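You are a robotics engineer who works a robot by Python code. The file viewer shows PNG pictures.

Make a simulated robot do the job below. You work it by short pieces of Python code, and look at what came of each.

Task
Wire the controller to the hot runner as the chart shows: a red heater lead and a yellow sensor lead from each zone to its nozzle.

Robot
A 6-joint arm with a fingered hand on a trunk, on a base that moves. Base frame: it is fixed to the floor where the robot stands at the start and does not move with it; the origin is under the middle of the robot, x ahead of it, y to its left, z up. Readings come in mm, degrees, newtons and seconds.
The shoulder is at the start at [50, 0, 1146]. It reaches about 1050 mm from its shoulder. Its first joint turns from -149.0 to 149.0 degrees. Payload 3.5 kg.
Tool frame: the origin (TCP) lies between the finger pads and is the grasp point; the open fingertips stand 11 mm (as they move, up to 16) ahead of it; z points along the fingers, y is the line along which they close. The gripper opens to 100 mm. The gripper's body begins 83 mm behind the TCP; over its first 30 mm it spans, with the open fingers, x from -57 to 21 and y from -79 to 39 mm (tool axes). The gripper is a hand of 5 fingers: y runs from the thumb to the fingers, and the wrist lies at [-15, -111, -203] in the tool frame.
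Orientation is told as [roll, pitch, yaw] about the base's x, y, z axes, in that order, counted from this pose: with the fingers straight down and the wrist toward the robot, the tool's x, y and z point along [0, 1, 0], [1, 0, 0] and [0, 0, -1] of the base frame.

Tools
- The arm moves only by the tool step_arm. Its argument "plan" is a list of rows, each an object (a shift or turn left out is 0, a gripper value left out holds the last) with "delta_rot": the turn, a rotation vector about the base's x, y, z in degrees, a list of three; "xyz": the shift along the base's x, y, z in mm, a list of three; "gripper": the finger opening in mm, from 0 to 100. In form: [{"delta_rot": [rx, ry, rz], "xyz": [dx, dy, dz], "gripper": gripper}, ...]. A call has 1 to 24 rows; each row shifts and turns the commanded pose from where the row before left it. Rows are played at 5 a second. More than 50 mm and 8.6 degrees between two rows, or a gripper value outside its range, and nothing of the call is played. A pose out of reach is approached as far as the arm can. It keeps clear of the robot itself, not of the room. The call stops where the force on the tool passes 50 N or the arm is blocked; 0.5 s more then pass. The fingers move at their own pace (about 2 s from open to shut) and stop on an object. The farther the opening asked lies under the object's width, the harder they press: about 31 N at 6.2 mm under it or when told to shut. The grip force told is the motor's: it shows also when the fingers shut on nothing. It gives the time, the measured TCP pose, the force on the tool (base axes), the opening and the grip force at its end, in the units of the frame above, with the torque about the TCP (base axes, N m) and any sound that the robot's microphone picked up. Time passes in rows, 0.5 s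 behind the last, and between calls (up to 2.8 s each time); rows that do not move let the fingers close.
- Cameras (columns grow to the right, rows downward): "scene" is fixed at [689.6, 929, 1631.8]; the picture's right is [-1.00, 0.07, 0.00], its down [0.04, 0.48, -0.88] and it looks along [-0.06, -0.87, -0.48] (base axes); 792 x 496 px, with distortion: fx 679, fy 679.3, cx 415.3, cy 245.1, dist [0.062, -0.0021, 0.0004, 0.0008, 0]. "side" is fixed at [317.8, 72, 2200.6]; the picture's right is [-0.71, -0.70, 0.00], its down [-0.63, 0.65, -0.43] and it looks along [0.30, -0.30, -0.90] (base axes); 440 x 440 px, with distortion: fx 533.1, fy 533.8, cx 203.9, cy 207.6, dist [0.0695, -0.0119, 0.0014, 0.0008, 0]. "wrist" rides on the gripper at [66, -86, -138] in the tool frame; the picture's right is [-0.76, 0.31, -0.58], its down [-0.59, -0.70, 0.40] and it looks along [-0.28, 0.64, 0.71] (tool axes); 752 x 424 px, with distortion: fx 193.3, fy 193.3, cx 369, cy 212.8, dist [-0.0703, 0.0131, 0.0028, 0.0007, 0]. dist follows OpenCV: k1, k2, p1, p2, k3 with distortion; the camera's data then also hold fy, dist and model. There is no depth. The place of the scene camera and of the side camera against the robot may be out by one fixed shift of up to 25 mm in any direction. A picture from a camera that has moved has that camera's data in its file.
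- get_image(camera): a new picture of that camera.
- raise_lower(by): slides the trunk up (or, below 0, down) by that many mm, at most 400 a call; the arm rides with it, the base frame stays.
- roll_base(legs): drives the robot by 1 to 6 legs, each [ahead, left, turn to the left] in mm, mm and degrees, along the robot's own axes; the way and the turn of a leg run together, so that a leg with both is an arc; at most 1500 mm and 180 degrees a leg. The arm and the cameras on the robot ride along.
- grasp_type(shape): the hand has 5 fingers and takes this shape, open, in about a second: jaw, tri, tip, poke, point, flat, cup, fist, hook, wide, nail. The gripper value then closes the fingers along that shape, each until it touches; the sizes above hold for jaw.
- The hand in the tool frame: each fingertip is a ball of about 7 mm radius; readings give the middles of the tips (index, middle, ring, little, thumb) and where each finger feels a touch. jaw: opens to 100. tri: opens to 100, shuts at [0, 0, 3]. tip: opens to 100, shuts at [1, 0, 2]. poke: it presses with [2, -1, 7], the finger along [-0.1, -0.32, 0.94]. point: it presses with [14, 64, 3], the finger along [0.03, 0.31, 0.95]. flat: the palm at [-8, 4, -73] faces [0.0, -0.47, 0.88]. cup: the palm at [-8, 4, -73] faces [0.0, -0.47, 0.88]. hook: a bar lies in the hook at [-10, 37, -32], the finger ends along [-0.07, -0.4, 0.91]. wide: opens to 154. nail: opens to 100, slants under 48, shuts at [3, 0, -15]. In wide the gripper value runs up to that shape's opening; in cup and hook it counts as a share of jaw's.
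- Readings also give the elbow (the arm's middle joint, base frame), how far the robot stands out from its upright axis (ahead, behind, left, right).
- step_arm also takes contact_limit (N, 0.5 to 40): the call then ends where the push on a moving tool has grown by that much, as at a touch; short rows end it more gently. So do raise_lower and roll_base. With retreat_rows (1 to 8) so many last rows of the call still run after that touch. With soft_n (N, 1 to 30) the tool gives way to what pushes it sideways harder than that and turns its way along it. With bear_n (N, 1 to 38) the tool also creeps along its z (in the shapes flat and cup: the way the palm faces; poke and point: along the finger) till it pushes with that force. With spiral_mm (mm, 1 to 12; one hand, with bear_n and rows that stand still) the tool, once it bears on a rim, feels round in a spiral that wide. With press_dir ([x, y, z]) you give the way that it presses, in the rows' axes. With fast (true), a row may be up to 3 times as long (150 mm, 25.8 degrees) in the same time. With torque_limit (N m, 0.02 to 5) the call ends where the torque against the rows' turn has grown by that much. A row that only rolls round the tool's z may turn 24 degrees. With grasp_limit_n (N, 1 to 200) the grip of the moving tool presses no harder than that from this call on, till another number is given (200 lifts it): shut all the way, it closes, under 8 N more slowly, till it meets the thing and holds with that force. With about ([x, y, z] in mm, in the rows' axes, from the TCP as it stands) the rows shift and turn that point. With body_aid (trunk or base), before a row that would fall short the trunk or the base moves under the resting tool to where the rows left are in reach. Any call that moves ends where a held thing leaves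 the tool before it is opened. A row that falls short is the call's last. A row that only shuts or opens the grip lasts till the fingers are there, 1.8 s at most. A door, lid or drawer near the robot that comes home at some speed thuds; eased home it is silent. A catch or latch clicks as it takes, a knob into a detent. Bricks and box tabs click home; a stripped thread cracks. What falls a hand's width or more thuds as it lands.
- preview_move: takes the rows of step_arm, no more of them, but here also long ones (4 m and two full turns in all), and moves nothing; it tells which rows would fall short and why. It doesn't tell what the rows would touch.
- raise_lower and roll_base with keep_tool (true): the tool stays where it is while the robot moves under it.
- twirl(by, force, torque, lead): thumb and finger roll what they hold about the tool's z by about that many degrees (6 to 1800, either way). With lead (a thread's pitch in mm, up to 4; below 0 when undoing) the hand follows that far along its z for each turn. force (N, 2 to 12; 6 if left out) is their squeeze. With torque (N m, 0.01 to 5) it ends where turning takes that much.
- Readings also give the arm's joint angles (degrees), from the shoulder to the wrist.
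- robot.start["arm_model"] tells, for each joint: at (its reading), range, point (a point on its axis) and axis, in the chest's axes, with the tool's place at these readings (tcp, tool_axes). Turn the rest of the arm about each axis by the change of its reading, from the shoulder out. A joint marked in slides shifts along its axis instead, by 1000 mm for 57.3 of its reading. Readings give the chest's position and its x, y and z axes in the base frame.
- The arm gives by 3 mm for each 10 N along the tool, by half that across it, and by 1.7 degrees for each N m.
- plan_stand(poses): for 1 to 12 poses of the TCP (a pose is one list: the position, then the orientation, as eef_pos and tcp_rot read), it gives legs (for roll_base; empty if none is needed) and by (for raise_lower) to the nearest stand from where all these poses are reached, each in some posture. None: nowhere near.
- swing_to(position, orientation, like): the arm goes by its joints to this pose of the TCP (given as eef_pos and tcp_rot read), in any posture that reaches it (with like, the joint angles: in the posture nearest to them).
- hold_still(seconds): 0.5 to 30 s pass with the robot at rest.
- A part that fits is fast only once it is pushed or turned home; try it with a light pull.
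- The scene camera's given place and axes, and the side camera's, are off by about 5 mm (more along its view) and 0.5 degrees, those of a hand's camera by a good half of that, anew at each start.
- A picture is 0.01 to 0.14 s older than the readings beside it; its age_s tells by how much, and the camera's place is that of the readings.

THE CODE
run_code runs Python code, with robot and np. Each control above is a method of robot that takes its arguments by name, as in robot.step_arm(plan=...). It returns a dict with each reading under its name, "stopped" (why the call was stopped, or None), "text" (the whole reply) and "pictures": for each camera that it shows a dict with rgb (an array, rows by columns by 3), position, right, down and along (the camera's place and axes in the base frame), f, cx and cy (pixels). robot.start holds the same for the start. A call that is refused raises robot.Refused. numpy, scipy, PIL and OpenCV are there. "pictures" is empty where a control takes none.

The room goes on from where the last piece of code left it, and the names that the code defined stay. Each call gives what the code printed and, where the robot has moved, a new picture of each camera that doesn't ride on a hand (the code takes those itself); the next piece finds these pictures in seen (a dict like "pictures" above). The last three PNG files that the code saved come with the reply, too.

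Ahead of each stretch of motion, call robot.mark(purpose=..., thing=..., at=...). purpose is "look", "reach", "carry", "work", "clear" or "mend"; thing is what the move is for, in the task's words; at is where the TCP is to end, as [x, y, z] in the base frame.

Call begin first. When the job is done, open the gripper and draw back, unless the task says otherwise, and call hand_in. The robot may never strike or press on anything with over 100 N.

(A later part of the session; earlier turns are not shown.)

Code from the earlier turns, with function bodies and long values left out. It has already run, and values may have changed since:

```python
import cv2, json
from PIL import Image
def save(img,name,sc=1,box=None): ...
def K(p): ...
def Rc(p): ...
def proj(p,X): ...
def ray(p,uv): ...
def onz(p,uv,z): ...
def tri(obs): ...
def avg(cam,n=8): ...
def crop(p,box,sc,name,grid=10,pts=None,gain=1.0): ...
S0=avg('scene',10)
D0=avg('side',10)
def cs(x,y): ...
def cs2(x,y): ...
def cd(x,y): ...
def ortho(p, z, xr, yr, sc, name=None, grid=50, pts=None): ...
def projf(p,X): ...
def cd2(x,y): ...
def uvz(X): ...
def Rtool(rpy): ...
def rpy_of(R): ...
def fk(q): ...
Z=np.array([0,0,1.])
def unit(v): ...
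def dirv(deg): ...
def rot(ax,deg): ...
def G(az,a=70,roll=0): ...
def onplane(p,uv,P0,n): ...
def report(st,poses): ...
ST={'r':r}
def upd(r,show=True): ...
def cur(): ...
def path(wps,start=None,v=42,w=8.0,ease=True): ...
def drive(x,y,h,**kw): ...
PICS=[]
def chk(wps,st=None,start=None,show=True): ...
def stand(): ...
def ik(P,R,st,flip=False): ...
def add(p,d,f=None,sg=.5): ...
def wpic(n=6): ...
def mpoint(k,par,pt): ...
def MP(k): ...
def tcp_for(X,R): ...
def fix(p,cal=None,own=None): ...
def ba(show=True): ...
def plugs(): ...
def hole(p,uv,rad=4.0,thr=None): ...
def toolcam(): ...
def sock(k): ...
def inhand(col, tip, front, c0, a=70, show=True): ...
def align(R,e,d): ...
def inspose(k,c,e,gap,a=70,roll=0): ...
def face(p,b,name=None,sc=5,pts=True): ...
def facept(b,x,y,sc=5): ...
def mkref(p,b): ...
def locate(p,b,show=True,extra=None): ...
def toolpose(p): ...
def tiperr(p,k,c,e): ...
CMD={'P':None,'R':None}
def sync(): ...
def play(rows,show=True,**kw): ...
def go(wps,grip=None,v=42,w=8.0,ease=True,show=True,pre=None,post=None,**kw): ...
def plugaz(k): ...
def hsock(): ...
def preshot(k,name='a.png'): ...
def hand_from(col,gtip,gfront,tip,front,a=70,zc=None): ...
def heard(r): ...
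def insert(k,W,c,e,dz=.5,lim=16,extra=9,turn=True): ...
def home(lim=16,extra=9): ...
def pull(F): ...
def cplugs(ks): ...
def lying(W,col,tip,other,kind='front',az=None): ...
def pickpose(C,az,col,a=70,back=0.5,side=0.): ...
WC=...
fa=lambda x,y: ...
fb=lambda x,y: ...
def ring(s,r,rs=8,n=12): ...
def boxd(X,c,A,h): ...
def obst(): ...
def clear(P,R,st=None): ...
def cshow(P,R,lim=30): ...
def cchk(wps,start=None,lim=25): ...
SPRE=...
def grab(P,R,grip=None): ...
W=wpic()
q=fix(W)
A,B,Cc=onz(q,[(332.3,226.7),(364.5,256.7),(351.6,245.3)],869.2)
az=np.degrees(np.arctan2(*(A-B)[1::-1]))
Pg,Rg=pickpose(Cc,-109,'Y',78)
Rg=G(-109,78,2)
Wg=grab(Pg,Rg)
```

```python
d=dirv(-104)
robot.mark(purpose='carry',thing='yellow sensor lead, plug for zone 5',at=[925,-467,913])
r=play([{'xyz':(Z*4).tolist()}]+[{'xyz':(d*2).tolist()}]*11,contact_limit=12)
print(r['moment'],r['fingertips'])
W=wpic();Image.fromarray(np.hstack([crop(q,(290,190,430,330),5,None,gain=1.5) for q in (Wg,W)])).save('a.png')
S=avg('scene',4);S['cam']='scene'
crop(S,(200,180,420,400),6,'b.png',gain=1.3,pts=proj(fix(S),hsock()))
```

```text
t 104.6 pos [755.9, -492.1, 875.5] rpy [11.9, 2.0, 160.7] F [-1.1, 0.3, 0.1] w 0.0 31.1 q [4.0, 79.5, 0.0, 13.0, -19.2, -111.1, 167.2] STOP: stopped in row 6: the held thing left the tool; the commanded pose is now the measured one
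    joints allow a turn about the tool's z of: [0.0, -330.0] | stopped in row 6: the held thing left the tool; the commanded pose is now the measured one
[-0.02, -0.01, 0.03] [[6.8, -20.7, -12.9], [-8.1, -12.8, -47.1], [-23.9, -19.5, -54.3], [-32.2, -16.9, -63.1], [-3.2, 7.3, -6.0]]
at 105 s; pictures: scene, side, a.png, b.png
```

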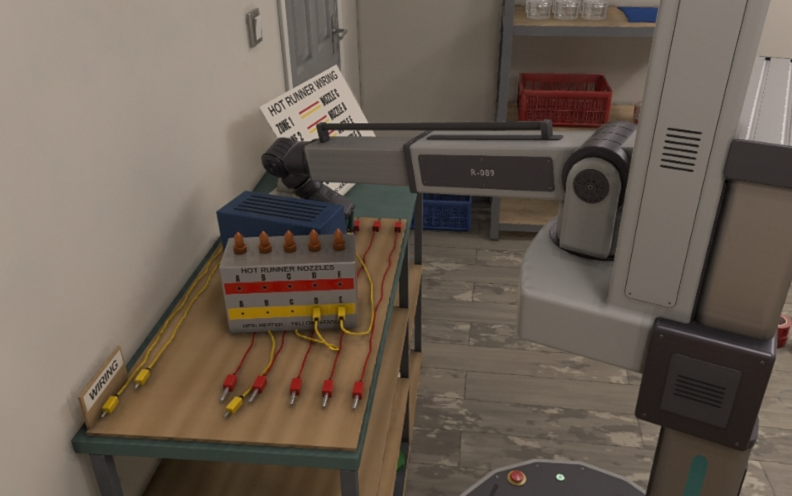

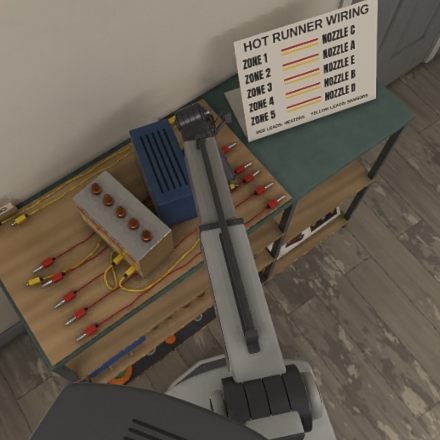

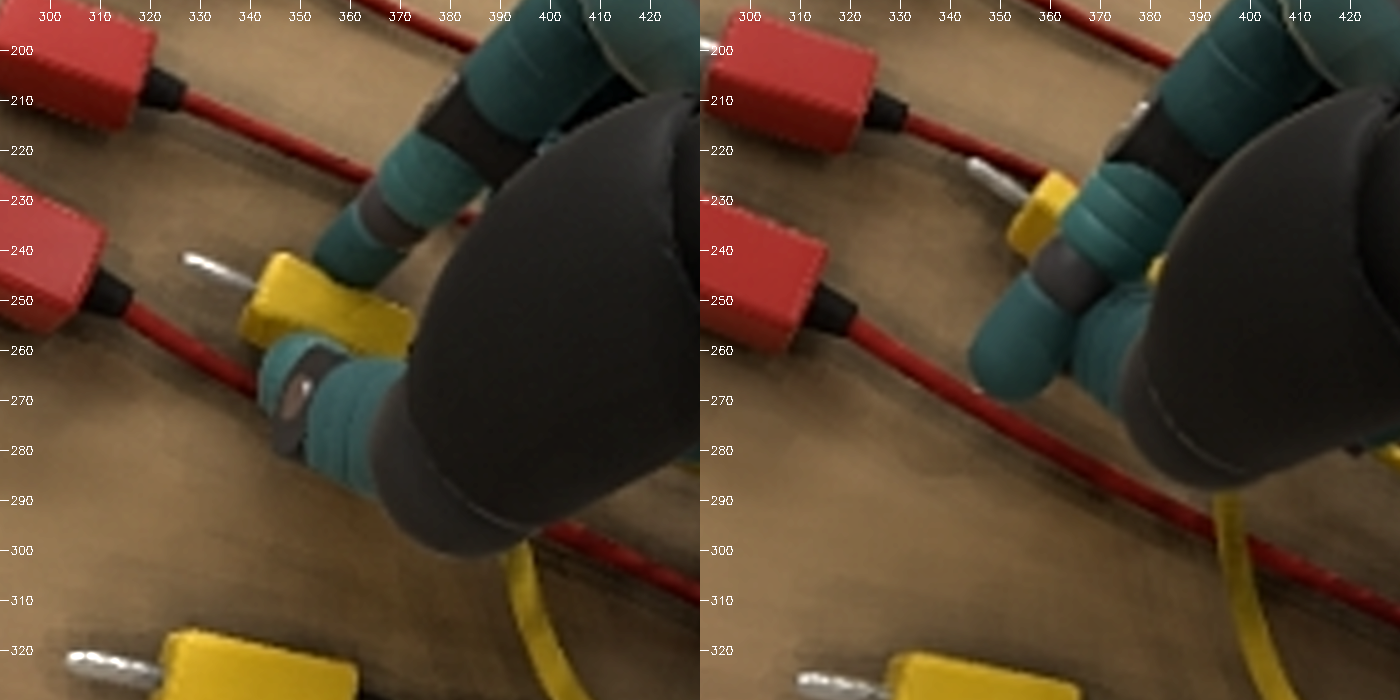

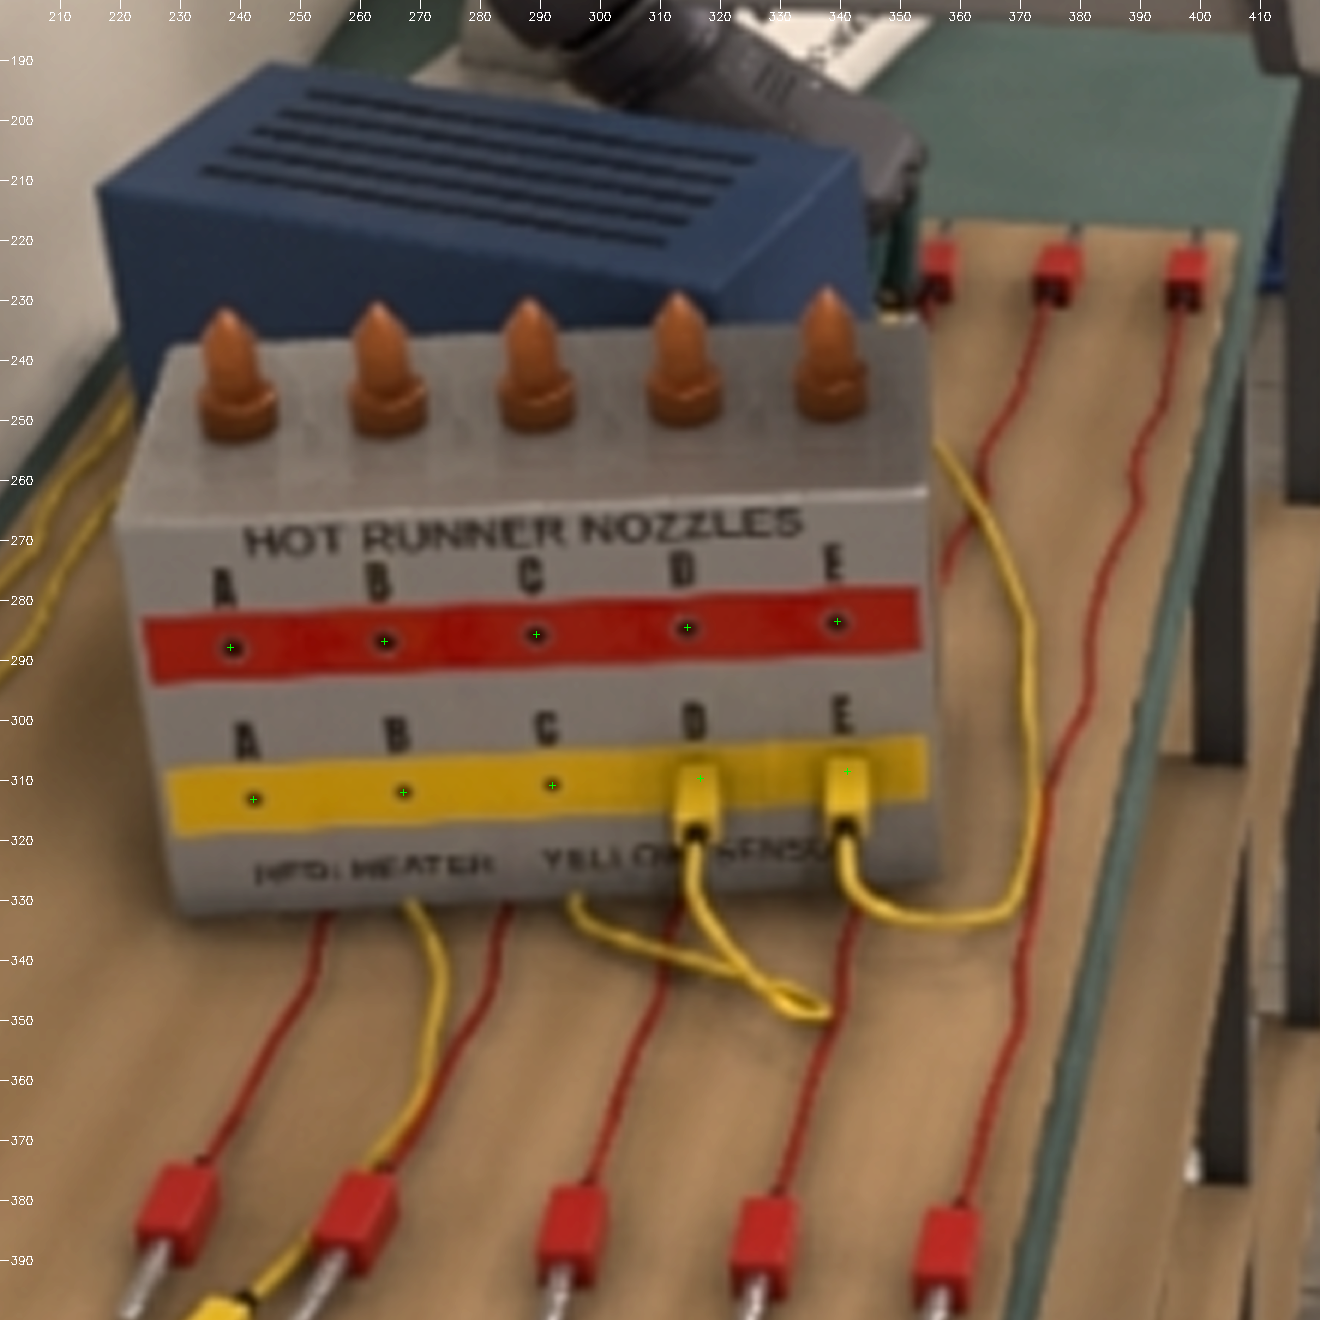

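```python
def shift(p,q,box):
    x0,y0,x1,y1=box;a=p['rgb'].astype(np.float32).mean(2);b=q['rgb'].astype(np.float32).mean(2)
    m=np.zeros(a.shape,np.uint8);m[y0:y1,x0:x1]=255
    M=np.eye(2,3,dtype=np.float32)
    cc,M=cv2.findTransformECC(a[y0:y1,x0:x1],b[y0:y1,x0:x1],M,cv2.MOTION_TRANSLATION,(3,100,1e-6),None,3);return np.round(M[:,2],2).tolist(),round(cc,3)
S=avg('scene',10);S['cam']='scene';D1=avg('side',10);D1['cam']='side'
for nm,box in dict(ctrl_far=(222,192,275,222),ctrl_near=(290,208,335,228),hr_nozA=(225,228,275,262),hr_nozE=(300,228,352,262),hr_face=(225,265,350,298),sign=(80,345,130,420)).items(): print('scene',nm,shift(S0,S,box))
for nm,box in dict(ctrl_far=(126,122,165,160),ctrl_near=(150,175,180,210),hrA=(80,175,120,210),hrE=(125,215,165,250)).items(): print('side',nm,shift(D0,D1,box))
o=[crop(q,(130,185,180,235),12,None,gain=4) for q in (D0,D1)]
Image.fromarray(np.hstack(o)).save('a.png')
# bottom edges
crop(WC,(60,170,340,290),5,'b.png',gain=2.2)
```

```text
scene ctrl_far ([0.09000000357627869, 0.11999999731779099], 0.991)
scene ctrl_near ([0.05000000074505806, 0.20000000298023224], 0.919)
scene hr_nozA ([0.07000000029802322, 0.05000000074505806], 0.99)
scene hr_nozE ([0.07000000029802322, 0.1599999964237213], 0.922)
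scene hr_face ([0.05000000074505806, 0.11999999731779099], 0.992)
scene sign ([-0.009999999776482582, 0.12999999523162842], 0.995)
side ctrl_far ([0.009999999776482582, 0.009999999776482582], 0.991)
side ctrl_near ([0.10000000149011612, 0.4000000059604645], 0.94)
side hrA ([-0.05999999865889549, 0.07999999821186066], 0.995)
side hrE ([-0.07000000029802322, 0.03999999910593033], 0.99)
at 105 s; pictures: a.png, b.png
```

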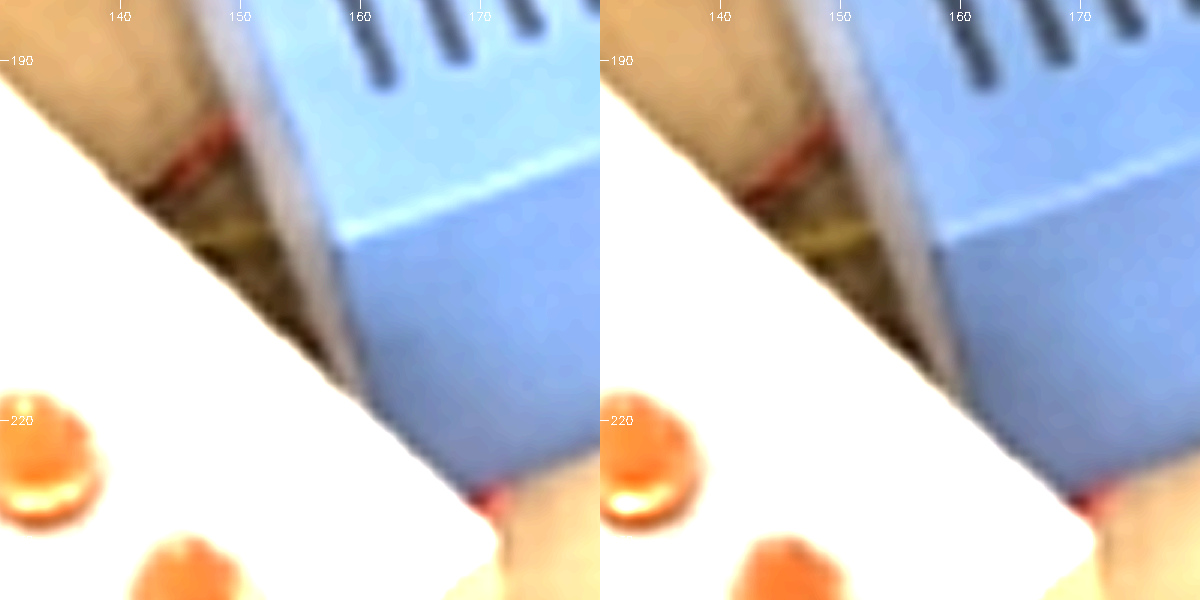

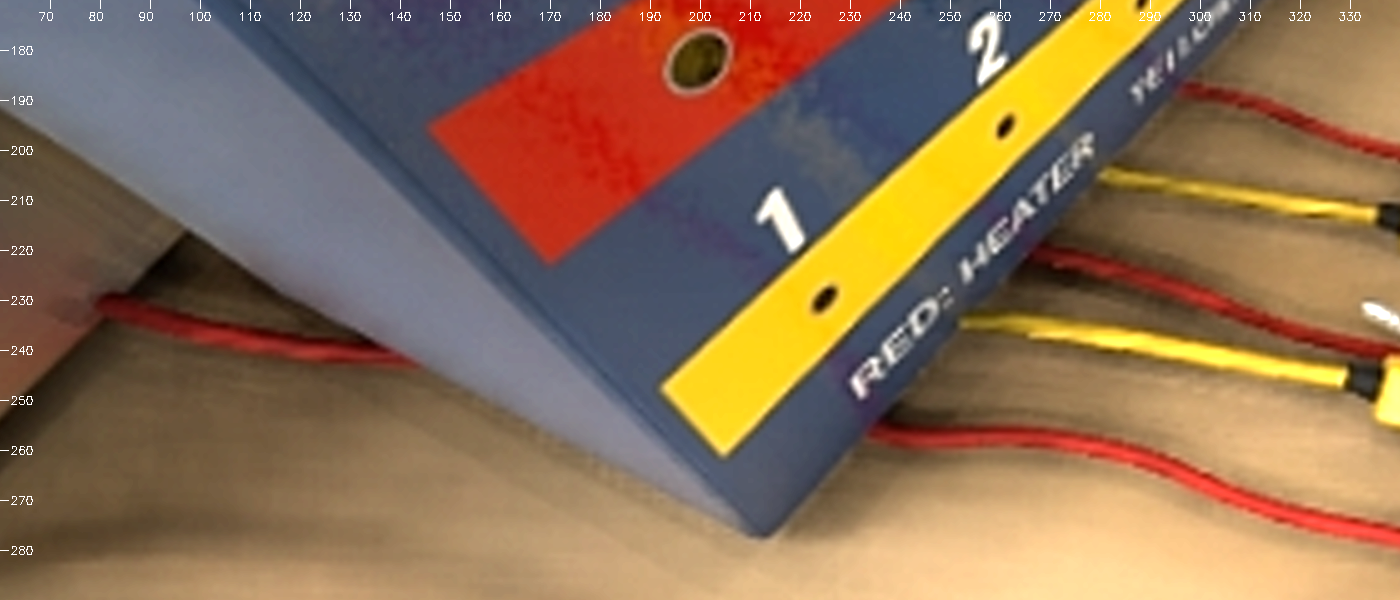

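```python
robot.mark(purpose='mend',thing='yellow sensor lead from nozzle D, controller end',at=[750,-488,873])
go([((748,-492,912),G(-104,84,3))],grip=27,v=16)
r=upd(robot.grasp_type(shape='tri'));print(r['fingertips'])
W=wpic();crop(W,(250,150,480,350),6,'a.png',gain=1.4)
```

```text
t 106.6 pos [747.8, -492.9, 911.6] rpy [6.1, 2.8, 166.0] F [-0.6, 0.2, -0.3] w 25.8 0.1 q [5.5, 82.9, 0.0, 12.1, -18.0, -112.6, 157.9]  
    joints allow a turn about the tool's z of: [10.0, -320.0]
t 107.5 pos [747.7, -492.6, 911.7] rpy [6.1, 2.8, 166.0] F [-0.7, 0.7, 0.0] w 97.6 0.0 q [5.4, 82.9, 0.0, 12.1, -18.0, -112.6, 157.9]  
[[7.9, 55.1, -0.1], [-9.0, 52.5, 5.0], [-23.7, -15.8, -39.7], [-32.5, -15.8, -48.3], [0.4, -57.5, 3.2]]
at 107 s; pictures: scene, side, a.png
```

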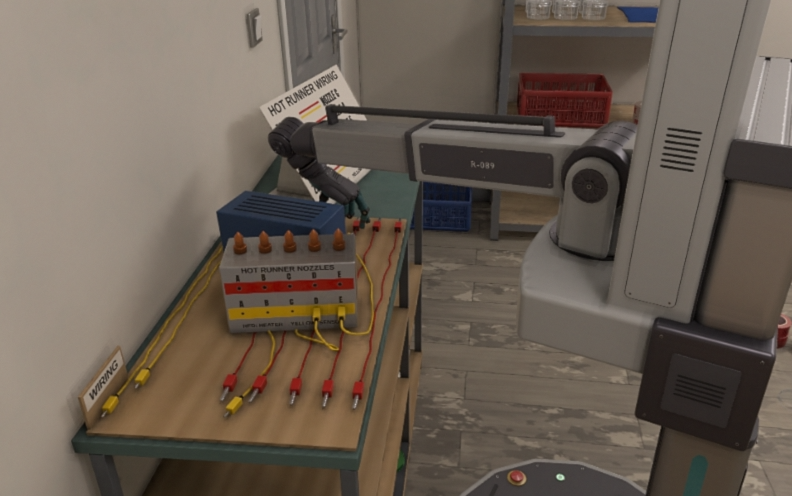

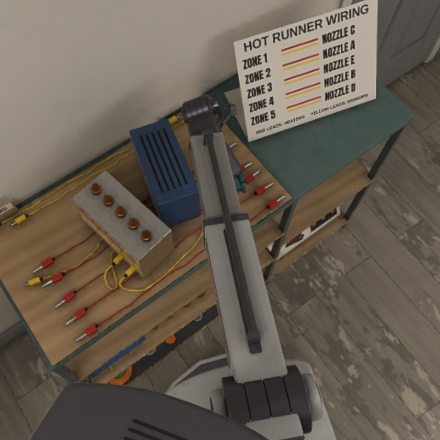

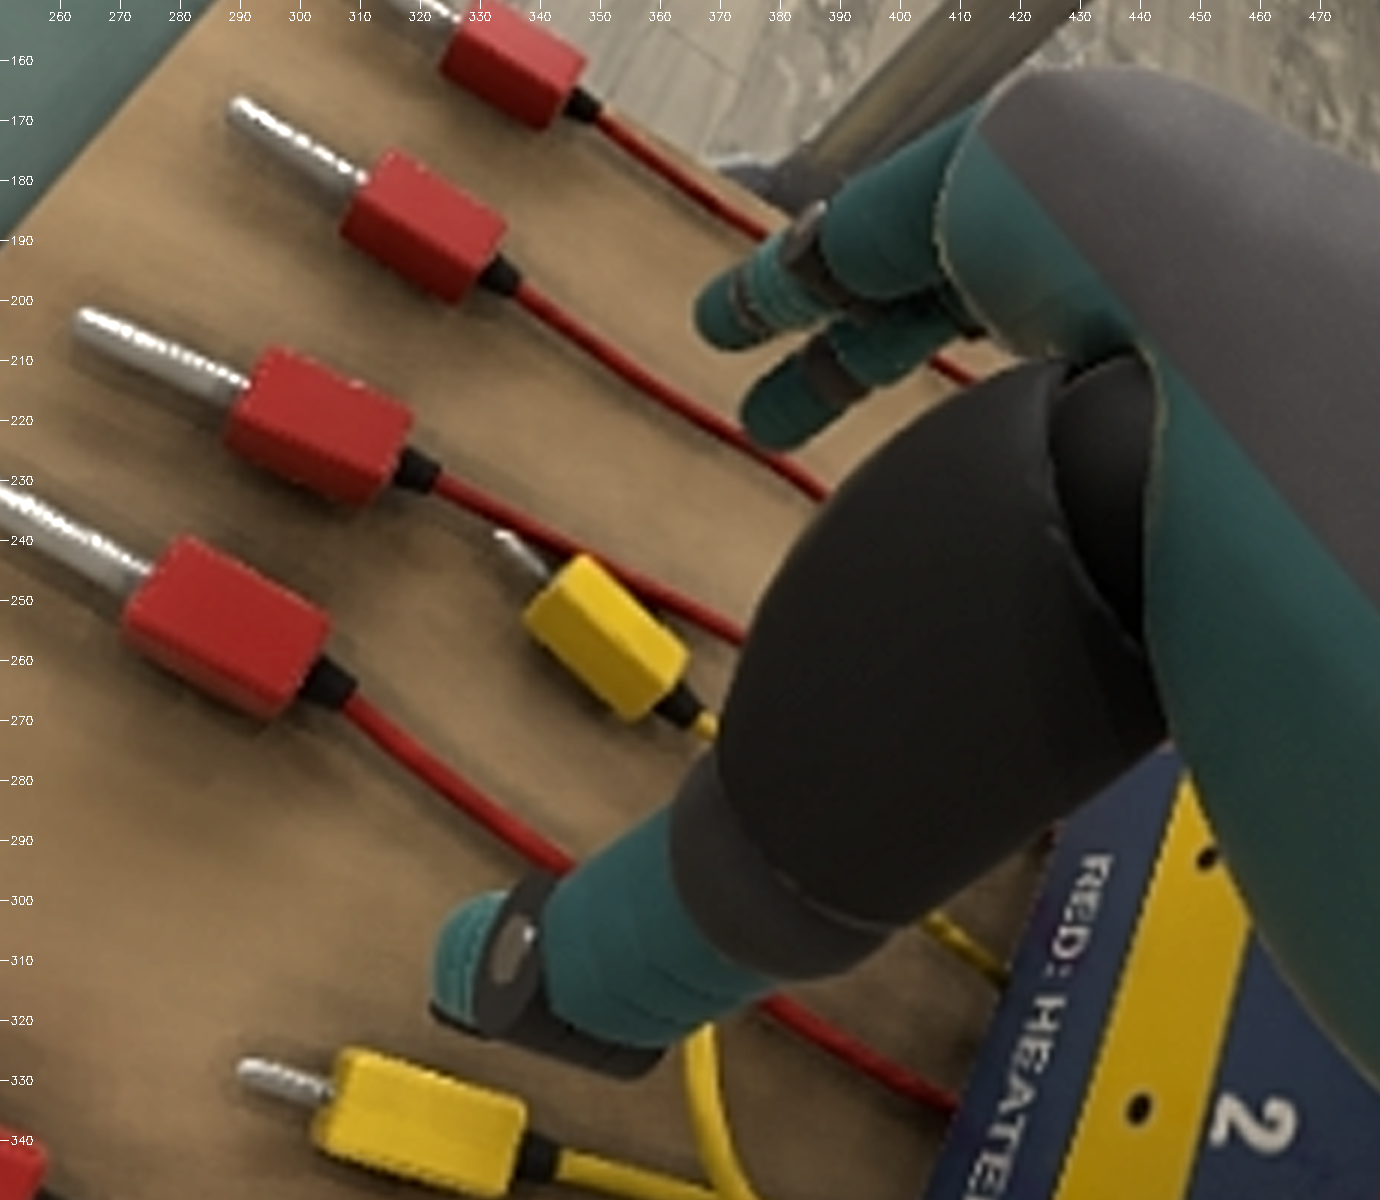

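```python
q=fix(W);fa=lambda x,y:(250+x/6,150+y/6)
A,B,Cc=onz(q,[fa(497,533),fa(680,706),fa(606,637)],869.2);print(A,B,Cc,np.linalg.norm(A-B),np.degrees(np.arctan2(*(A-B)[1::-1])))
Rg=G(-110,83,3);Pg=Cc+dirv(-110)*0.5;Pg[2]=873.0
print('R3 lead in tool y',[round((p-Pg)@Rg[:,1],1) for p in onz(q,[fa(570,545),fa(720,628)],862)],ik(Pg,Rg,stand()),ik(Pg+Z*20,Rg,stand()));cshow(Pg,Rg)
robot.mark(purpose='reach',thing='yellow sensor lead from nozzle D, controller end',at=Pg.tolist())
play([{'gripper':28}],show=False);print(ST['r']['fingertips'])
go([(Pg+Z*20,Rg)],v=14,show=False)
Wg=grab(Pg,Rg)
print(ST['r']['fingertips'])
r=play([{'xyz':(Z*4+dirv(-110)*-1).tolist()},{'xyz':(Z*4+dirv(-110)*-1).tolist()}])
W=wpic();Image.fromarray(np.hstack([crop(q,(290,190,430,330),5,None,gain=1.5) for q in (Wg,W)])).save('a.png');print(r['fingertips'])
```

```text
[ 729.4 -509.3  869.2] [ 750.5 -468.4  869.2] [ 742.  -485.1  869.2] 46.012689094448135 -117.31405061415312
R3 lead in tool y [np.float64(14.8), np.float64(20.1)] [   5.5   79.6  692.8  -15.3 -110.9  165.1] [   5.5   81.2  689.4  -15.4 -112.4  164.7]
{'board': (20, 'thumb')}
[[9.4, 21.1, 4.2], [-8.6, 21.0, 3.9], [-24.2, -16.4, -40.7], [-32.3, -14.4, -49.4], [0.0, -21.7, 3.3]]
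t 113.1 pos [742.8, -486.0, 874.7] rpy [6.8, 3.2, 159.9] F [0.9, -1.4, 2.2] w 8.4 30.8 q [5.8, 79.7, 0.0, 12.3, -15.2, -110.8, 165.0]  
    mean force: [-0.64, 0.49, 2.98] | touch: [[5.5, 7.6, 2.6], [-9.6, 6.9, 2.1], -, -, [0.2, -5.8, 2.0]] | joints allow a turn about the tool's z of: [0.0, -330.0]
[[6.7, 11.7, 2.6], [-10.4, 10.9, 4.0], [-24.2, -17.7, -47.1], [-30.7, -16.9, -56.0], [0.1, -9.9, 1.9]]
t 114.2 pos [743.7, -482.4, 881.0] rpy [6.8, 3.2, 159.9] F [-0.1, -0.4, 1.0] w 8.4 30.7 q [5.6, 80.3, 0.0, 12.2, -15.1, -111.4, 165.0]  
    touch: [[6.2, 7.9, 3.1], [-8.4, 4.8, 1.7], -, -, [1.3, -6.2, 1.5]] | joints allow a turn about the tool's z of: [0.0, -330.0]
[[6.7, 11.7, 2.6], [-7.2, 10.2, 3.1], [-22.2, -20.4, -55.4], [-32.9, -17.0, -63.2], [0.8, -10.2, 2.1]]
at 114 s; pictures: scene, side, a.png
```

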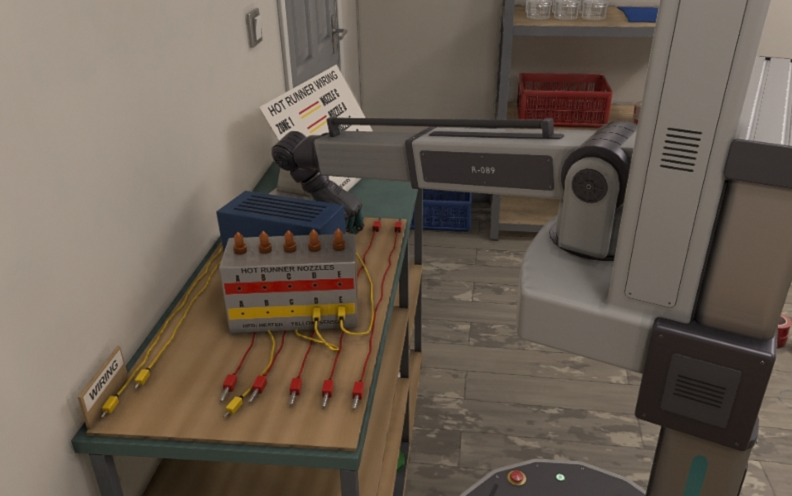

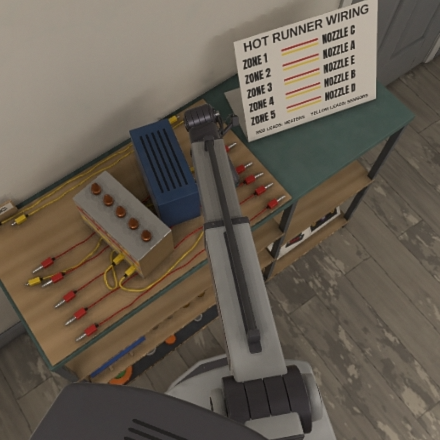

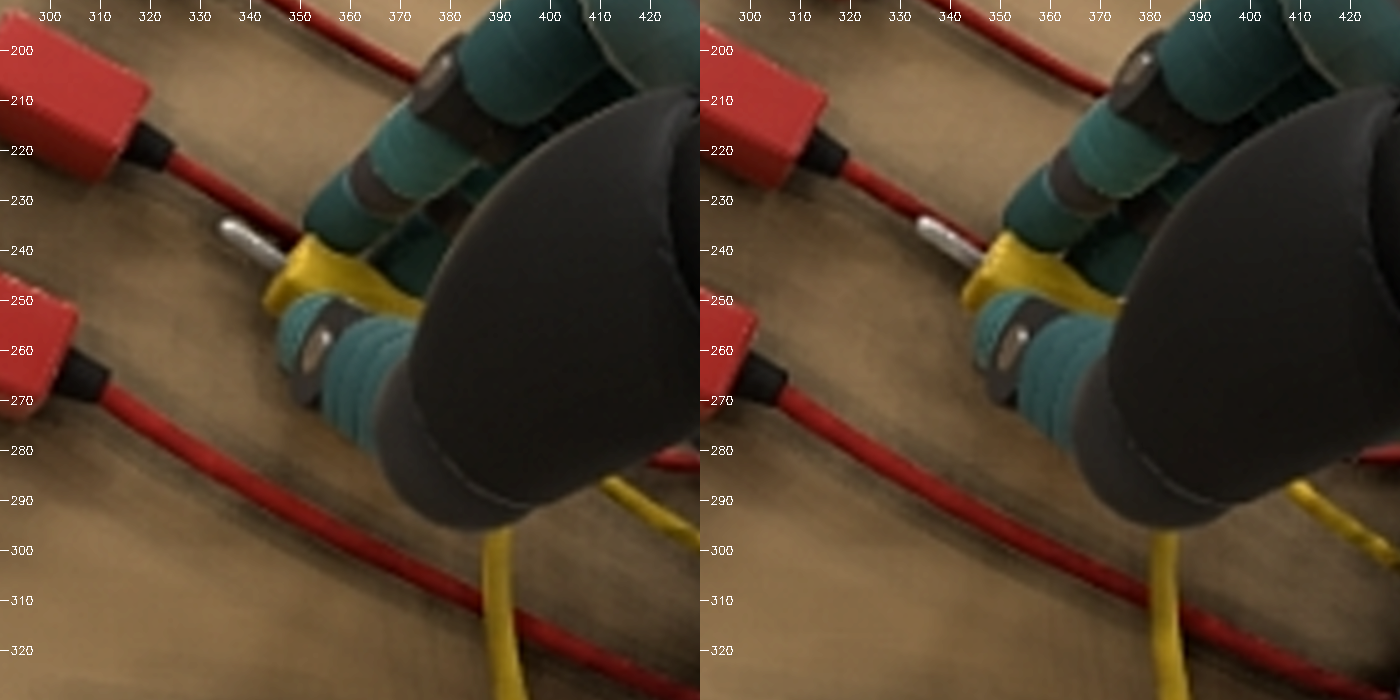

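```python
d=dirv(-110)
robot.mark(purpose='work',thing='yellow sensor lead pinned under the boxes',at=(CMD['P']+d*80).tolist())
P0=cur()[0]
for i in range(3):
    r=play([{'xyz':(d*2.5).tolist()}]*(3 if i==0 else 2)+[{},{}],show=False,contact_limit=15)
    print('moved %.1f'%((cur()[0]-P0)@d),'F',r.get('mean force',r['force']),r['fingertips'][0],r['fingertips'][1],r['fingertips'][4],r['stopped'])
    if r['stopped'] or np.linalg.norm(r['force'])>14: break
W=wpic();Image.fromarray(np.hstack([crop(q,(290,190,430,330),5,None,gain=1.5) for q in (PICS[-2],W)])).save('a.png')
S=avg('scene',4);S['cam']='scene'
crop(S,(200,180,420,400),6,'b.png',gain=1.3,pts=proj(fix(S),hsock()))
```

```text
moved 5.8 F [2.25, 3.85, -0.85] [6.7, 11.7, 2.6] [-7.2, 10.2, 3.1] [0.8, -10.2, 2.1] None
moved 9.4 F [3.72, 7.79, -1.39] [6.5, 10.7, 2.5] [-9.0, 11.9, 3.5] [-1.6, -9.8, 1.7] None
moved 14.3 F [4.35, 9.22, -1.18] [5.1, 11.0, 2.7] [-10.9, 10.9, 2.6] [-1.8, -10.3, 2.2] None
at 120 s; pictures: scene, side, a.png, b.png
```

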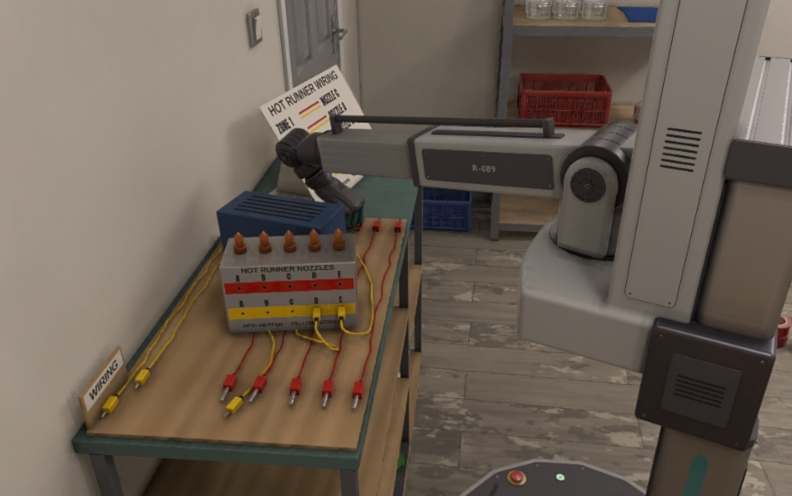

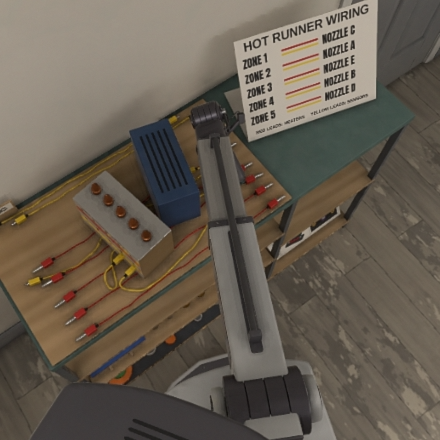

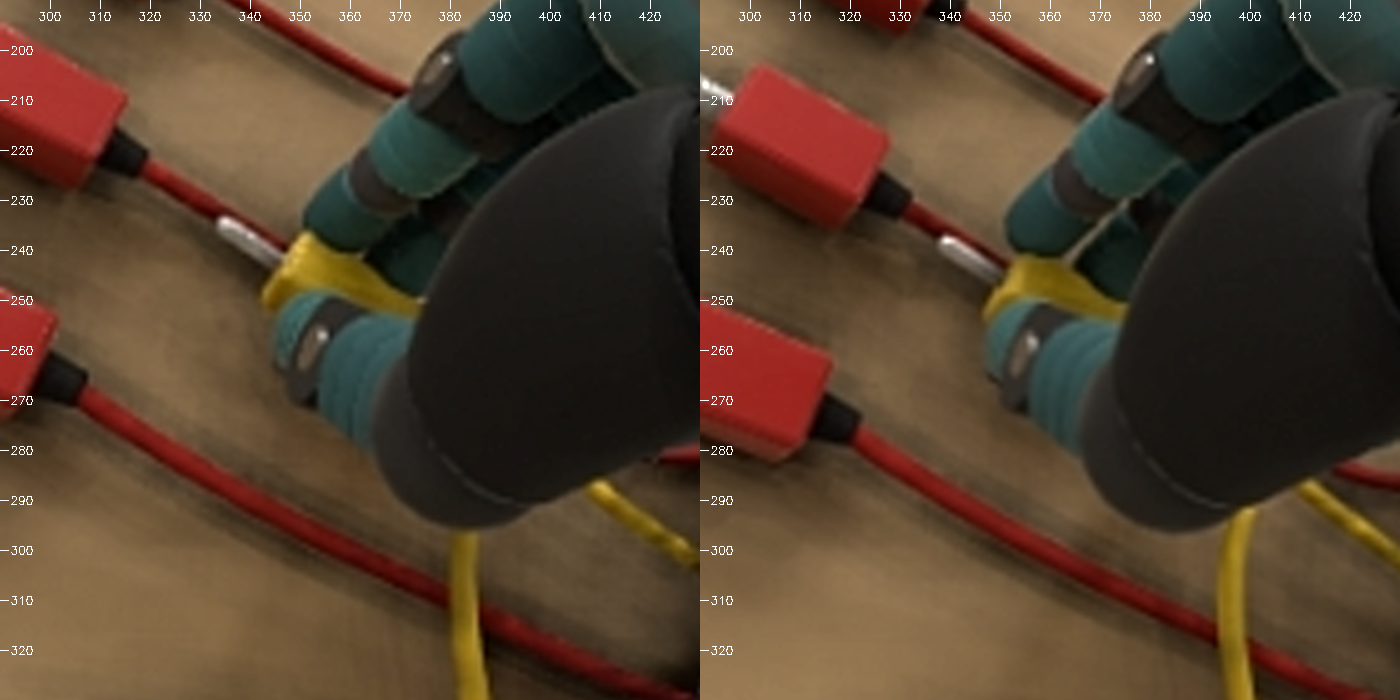

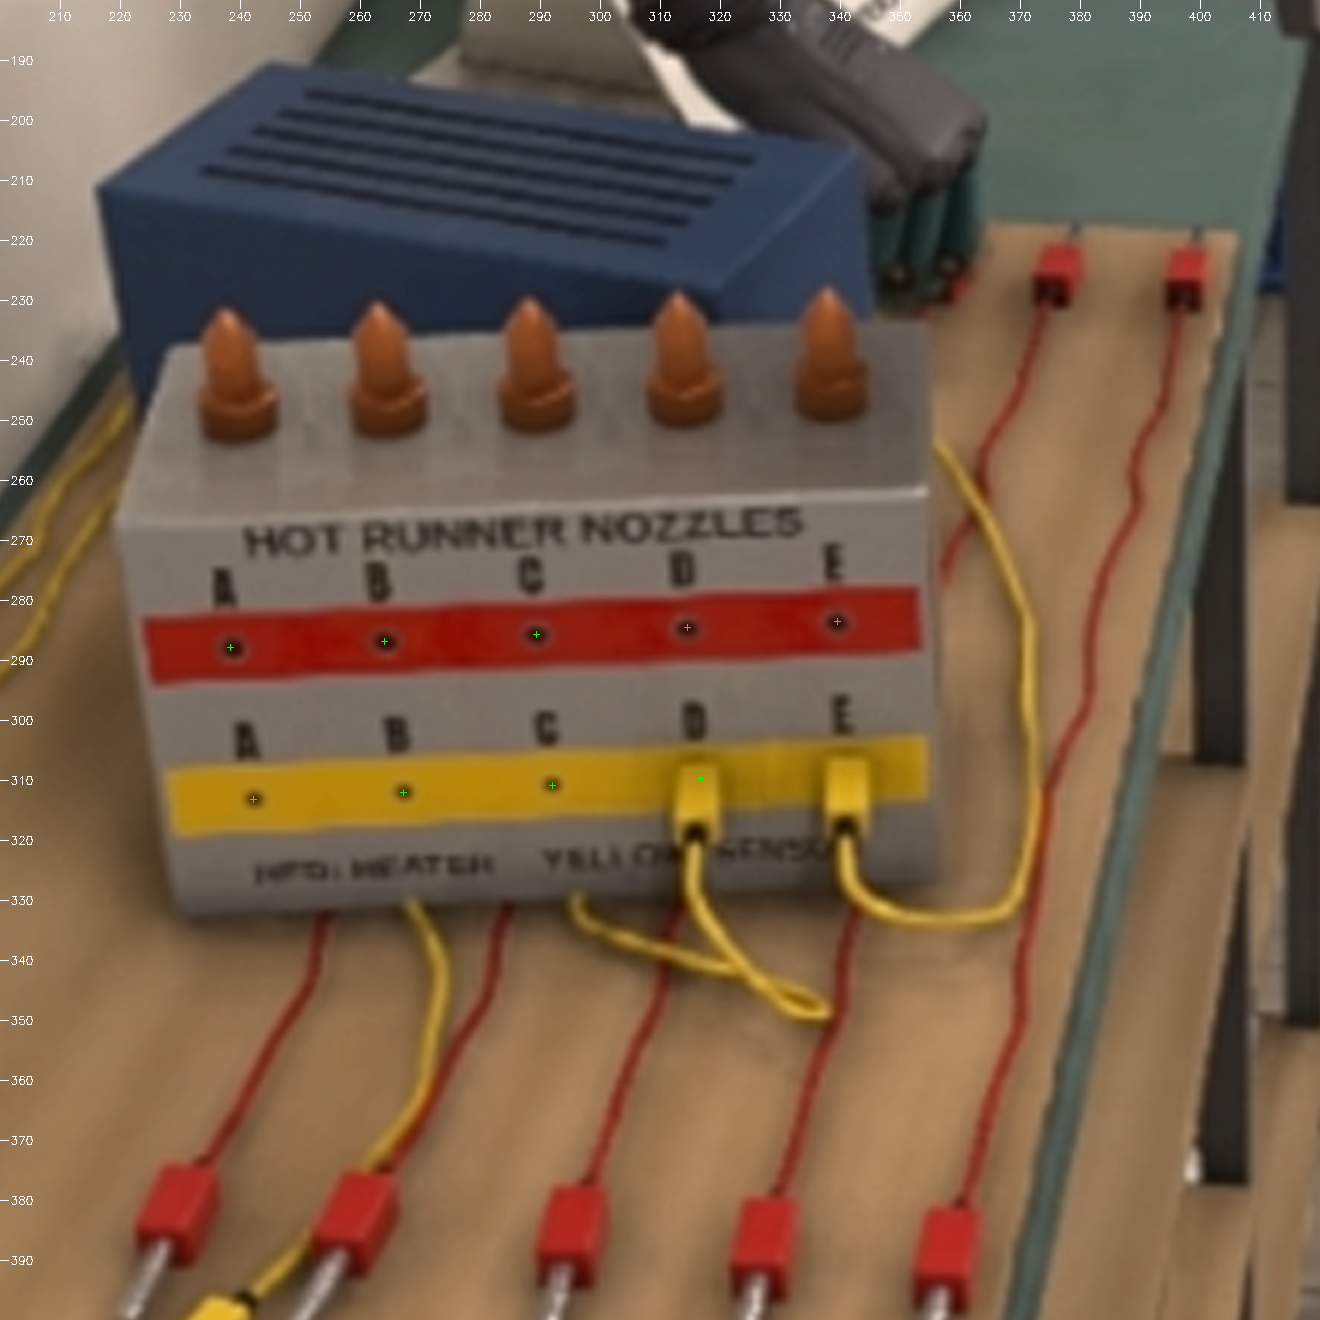

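```python
S=avg('scene',10);S['cam']='scene';D2=avg('side',10);D2['cam']='side'
for nm,box in dict(loop=(322,336,338,354),kink=(291,329,308,342),ctrl_far=(222,192,275,222),ctrl_near=(280,208,318,226),hr_face=(225,265,350,298),R2=(250,372,268,400)).items(): print('scene',nm,shift(SPRE,S,box))
for nm,box in dict(ctrl_far=(126,122,165,160),ctrl_near=(150,175,180,210),hrA=(80,175,120,210),hrE=(125,215,165,250),loop=(98,255,122,292)).items(): print('side',nm,shift(D1,D2,box))
Image.fromarray(np.hstack([crop(q,(285,315,350,360),11,None,gain=1.4) for q in (SPRE,S)])).save('a.png')
print(ST['r']['text'])
```

```text
scene loop ([0.019999999552965164, -0.12999999523162842], 0.974)
scene kink ([0.4099999964237213, -0.18000000715255737], 0.936)
scene ctrl_far ([0.17000000178813934, -0.05999999865889549], 0.997)
scene ctrl_near ([0.25, 0.07999999821186066], 0.894)
scene hr_face ([0.12999999523162842, -0.05000000074505806], 0.997)
scene R2 ([-0.30000001192092896, 0.009999999776482582], 0.925)
side ctrl_far ([0.0, -0.029999999329447746], 0.999)
side ctrl_near ([-0.09000000357627869, -0.20000000298023224], 0.987)
side hrA ([-0.019999999552965164, -0.029999999329447746], 0.999)
side hrE ([0.019999999552965164, -0.029999999329447746], 0.999)
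side loop ([-0.029999999329447746, -0.03999999910593033], 0.986)
t: 117.8
eef_pos: [739.0, -495.9, 879.8]
tcp_rot: [6.6, 3.1, 160.0]
force: [4.0, 9.1, -1.5]
mean force: [4.35, 9.22, -1.18]
moment: [-0.04, 0.02, -0.01]
grip_width: 7.8
grasp_force: 30.9
shape: tri
fingertips: [[5.1, 11.0, 2.7], [-10.9, 10.9, 2.6], [-22.2, -20.4, -55.4], [-32.9, -17.0, -63.2], [-1.8, -10.3, 2.2]]
touch: [[5.9, 8.5, 3.0], [-11.1, 6.9, 2.6], -, -, [-2.6, -6.2, 2.1]]
joint angles: [6.9, 80.4, 0.0, 12.4, -15.6, -111.2, 163.6]
elbow: [767.7, -436.6, 1102.9]
joints allow a turn about the tool's z of: [10.0, -330.0]
trunk travel left (down, up): [-699.0, 11.0]
robot x, y, heading: [252.3, -59.9, -30.2]
stands out: [785.0, 331.0, 310.0, 310.0]
chest position: [255.7, -54.7, 1203.0]
chest axes: [[0.8637, -0.5041, 0.0005], [0.5041, 0.8637, -0.0014], [0.0003, 0.0014, 1.0]]
at 120 s; pictures: a.png
```

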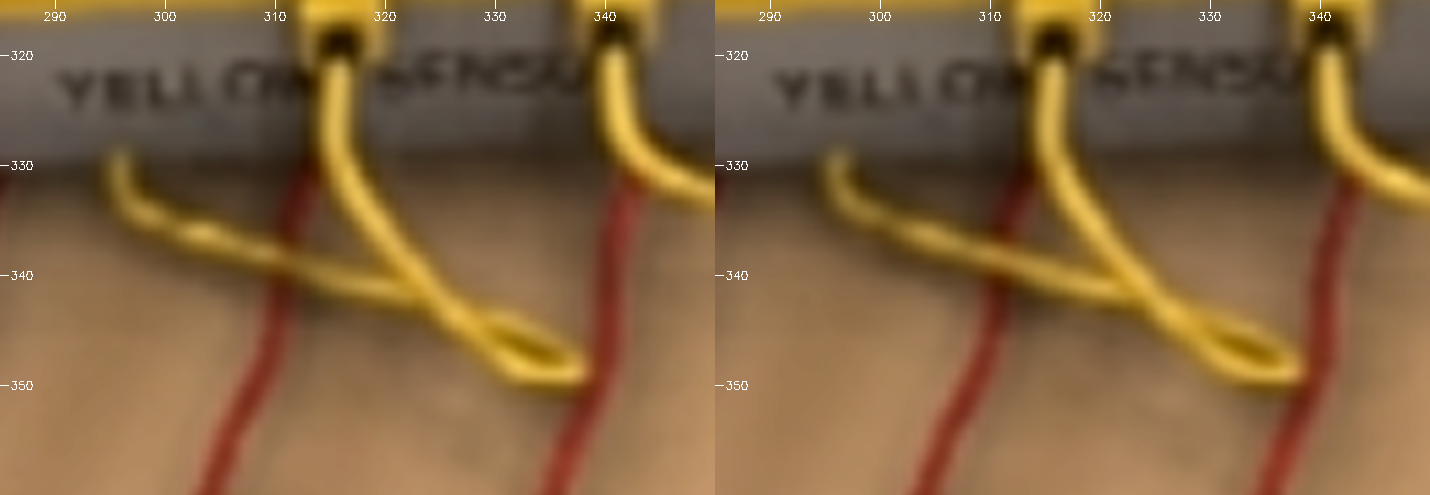

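```python
r=play([{'xyz':(d*4).tolist()}]*4+[{},{}],contact_limit=12)
print('moved %.1f'%((cur()[0]-P0)@d),r['fingertips'])
W=wpic();Image.fromarray(np.hstack([crop(q,(290,190,430,330),5,None,gain=1.5) for q in (PICS[-2],W)])).save('a.png')
S2=avg('scene',6);S2['cam']='scene'
Image.fromarray(np.hstack([crop(q,(285,315,350,360),11,None,gain=1.4) for q in (SPRE,S2)])).save('b.png')
for nm,box in dict(ctrl_far=(222,192,275,222),hr_face=(225,265,350,298)).items(): print('scene',nm,shift(SPRE,S2,box))
```

```text
t 120.9 pos [736.1, -499.8, 882.4] rpy [6.8, 3.1, 159.9] F [0.2, -0.1, -0.2] w 0.1 0.1 q [7.1, 80.4, 0.0, 12.4, -15.9, -111.2, 163.5] STOP: stopped in row 1: the held thing left the tool; the commanded pose is now the measured one
    joints allow a turn about the tool's z of: [10.0, -330.0] | stopped in row 1: the held thing left the tool; the commanded pose is now the measured one
moved 19.0 [[8.7, 9.8, 2.9], [-8.8, -1.0, 2.4], [-23.8, -15.8, -40.5], [-32.9, -15.7, -48.7], [3.6, 0.3, 2.0]]
scene ctrl_far ([0.18000000715255737, -0.05000000074505806], 0.997)
scene hr_face ([0.12999999523162842, -0.03999999910593033], 0.997)
at 121 s; pictures: scene, side, a.png, b.png
```

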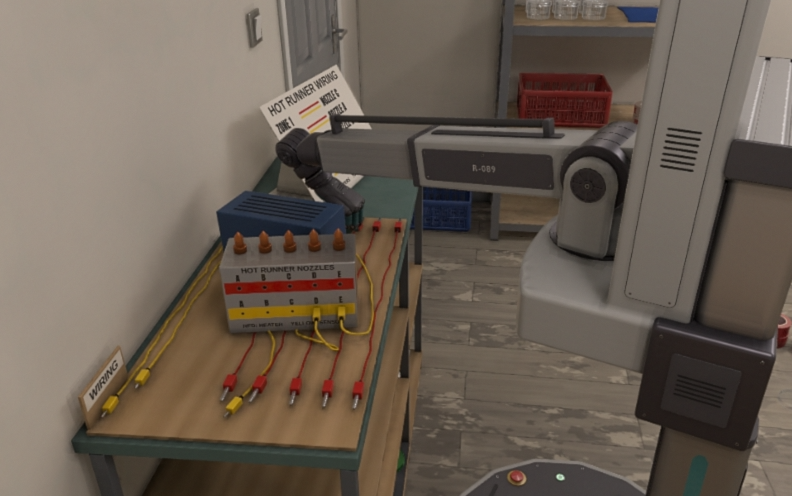

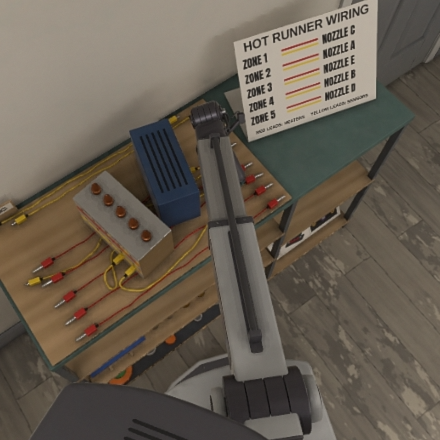

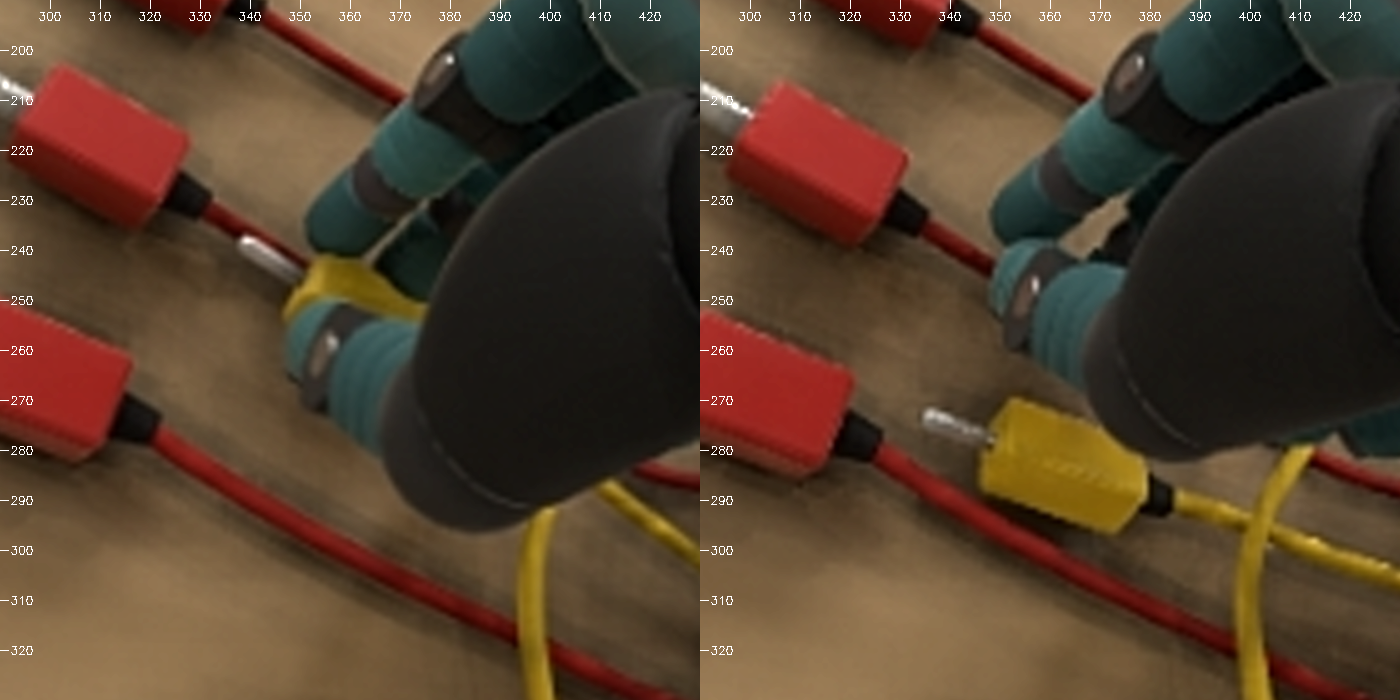

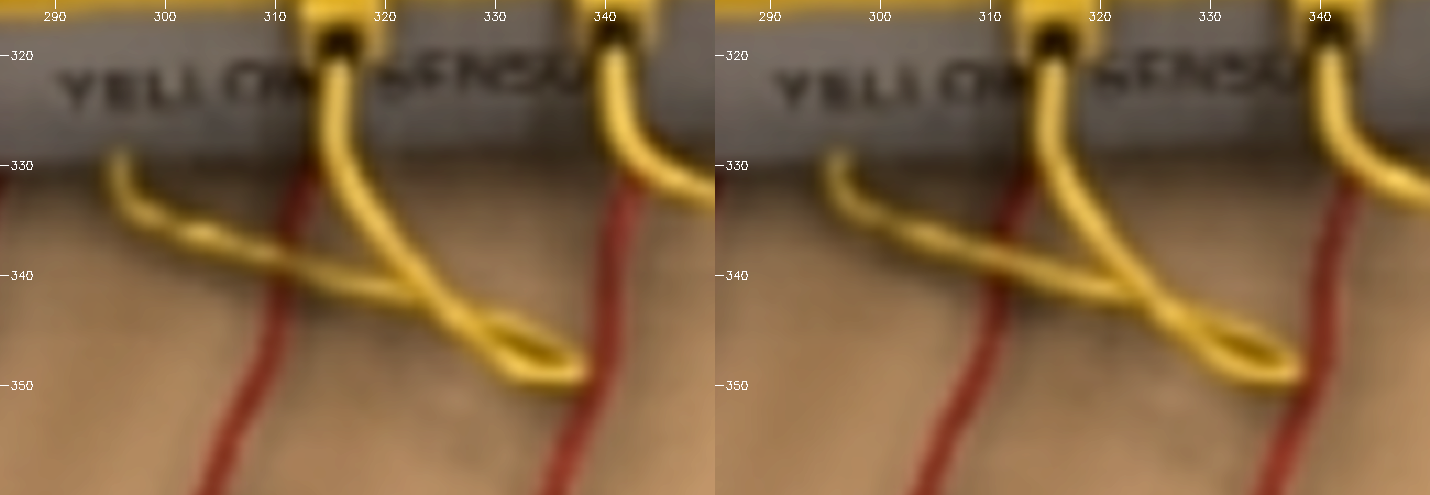

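```python
q=fix(W);fa=lambda x,y:(290+(x-700)/5,190+y/5)
A,B,Cc=onz(q,[fa(923,412),fa(1158,496),fa(1063,465)],869.2);az=np.degrees(np.arctan2(*(A-B)[1::-1]));print(A,B,Cc,np.linalg.norm(A-B),az)
print('R2 lead',onz(q,[fa(990,535),fa(1120,588)],862))
robot.mark(purpose='mend',thing='yellow sensor lead from nozzle D, controller end',at=[Cc[0],Cc[1],873])
Rg=G(-100,83,2);Pg=Cc-dirv(az)*4;Pg[2]=873
if cchk([(CMD['P']+[4,0,16],None),(Pg+Z*27,Rg)]):
    go([(CMD['P']+[4,0,16],None),(Pg+Z*27,Rg)],v=16,grip=27)
    W=wpic();crop(W,(290,190,430,330),8,'a.png',gain=1.5,pts=proj(fix(W),[A,B,Cc]))
```

```text
[ 757.6 -518.1  869.2] [ 766.6 -471.7  869.2] [ 763.2 -491.4  869.2] 47.314328786751496 -101.04007015470103
R2 lead [[ 775.2 -501.4  862. ]
 [ 782.1 -475.3  862. ]]
rows 2 ok min [   3.4   80.5  694.4  -20.1 -112.2  156.3] max [   6.9   81.8  698.2  -15.9 -111.3  163.5]
clearance {}
t 122.2 pos [764.2, -486.9, 900.0] rpy [7.0, 1.8, 169.9] F [-0.2, -0.4, 0.2] w 25.8 0.0 q [3.5, 81.8, 0.0, 12.6, -20.2, -111.6, 156.2]  
    joints allow a turn about the tool's z of: [10.0, -320.0]
at 122 s; pictures: scene, side, a.png
```

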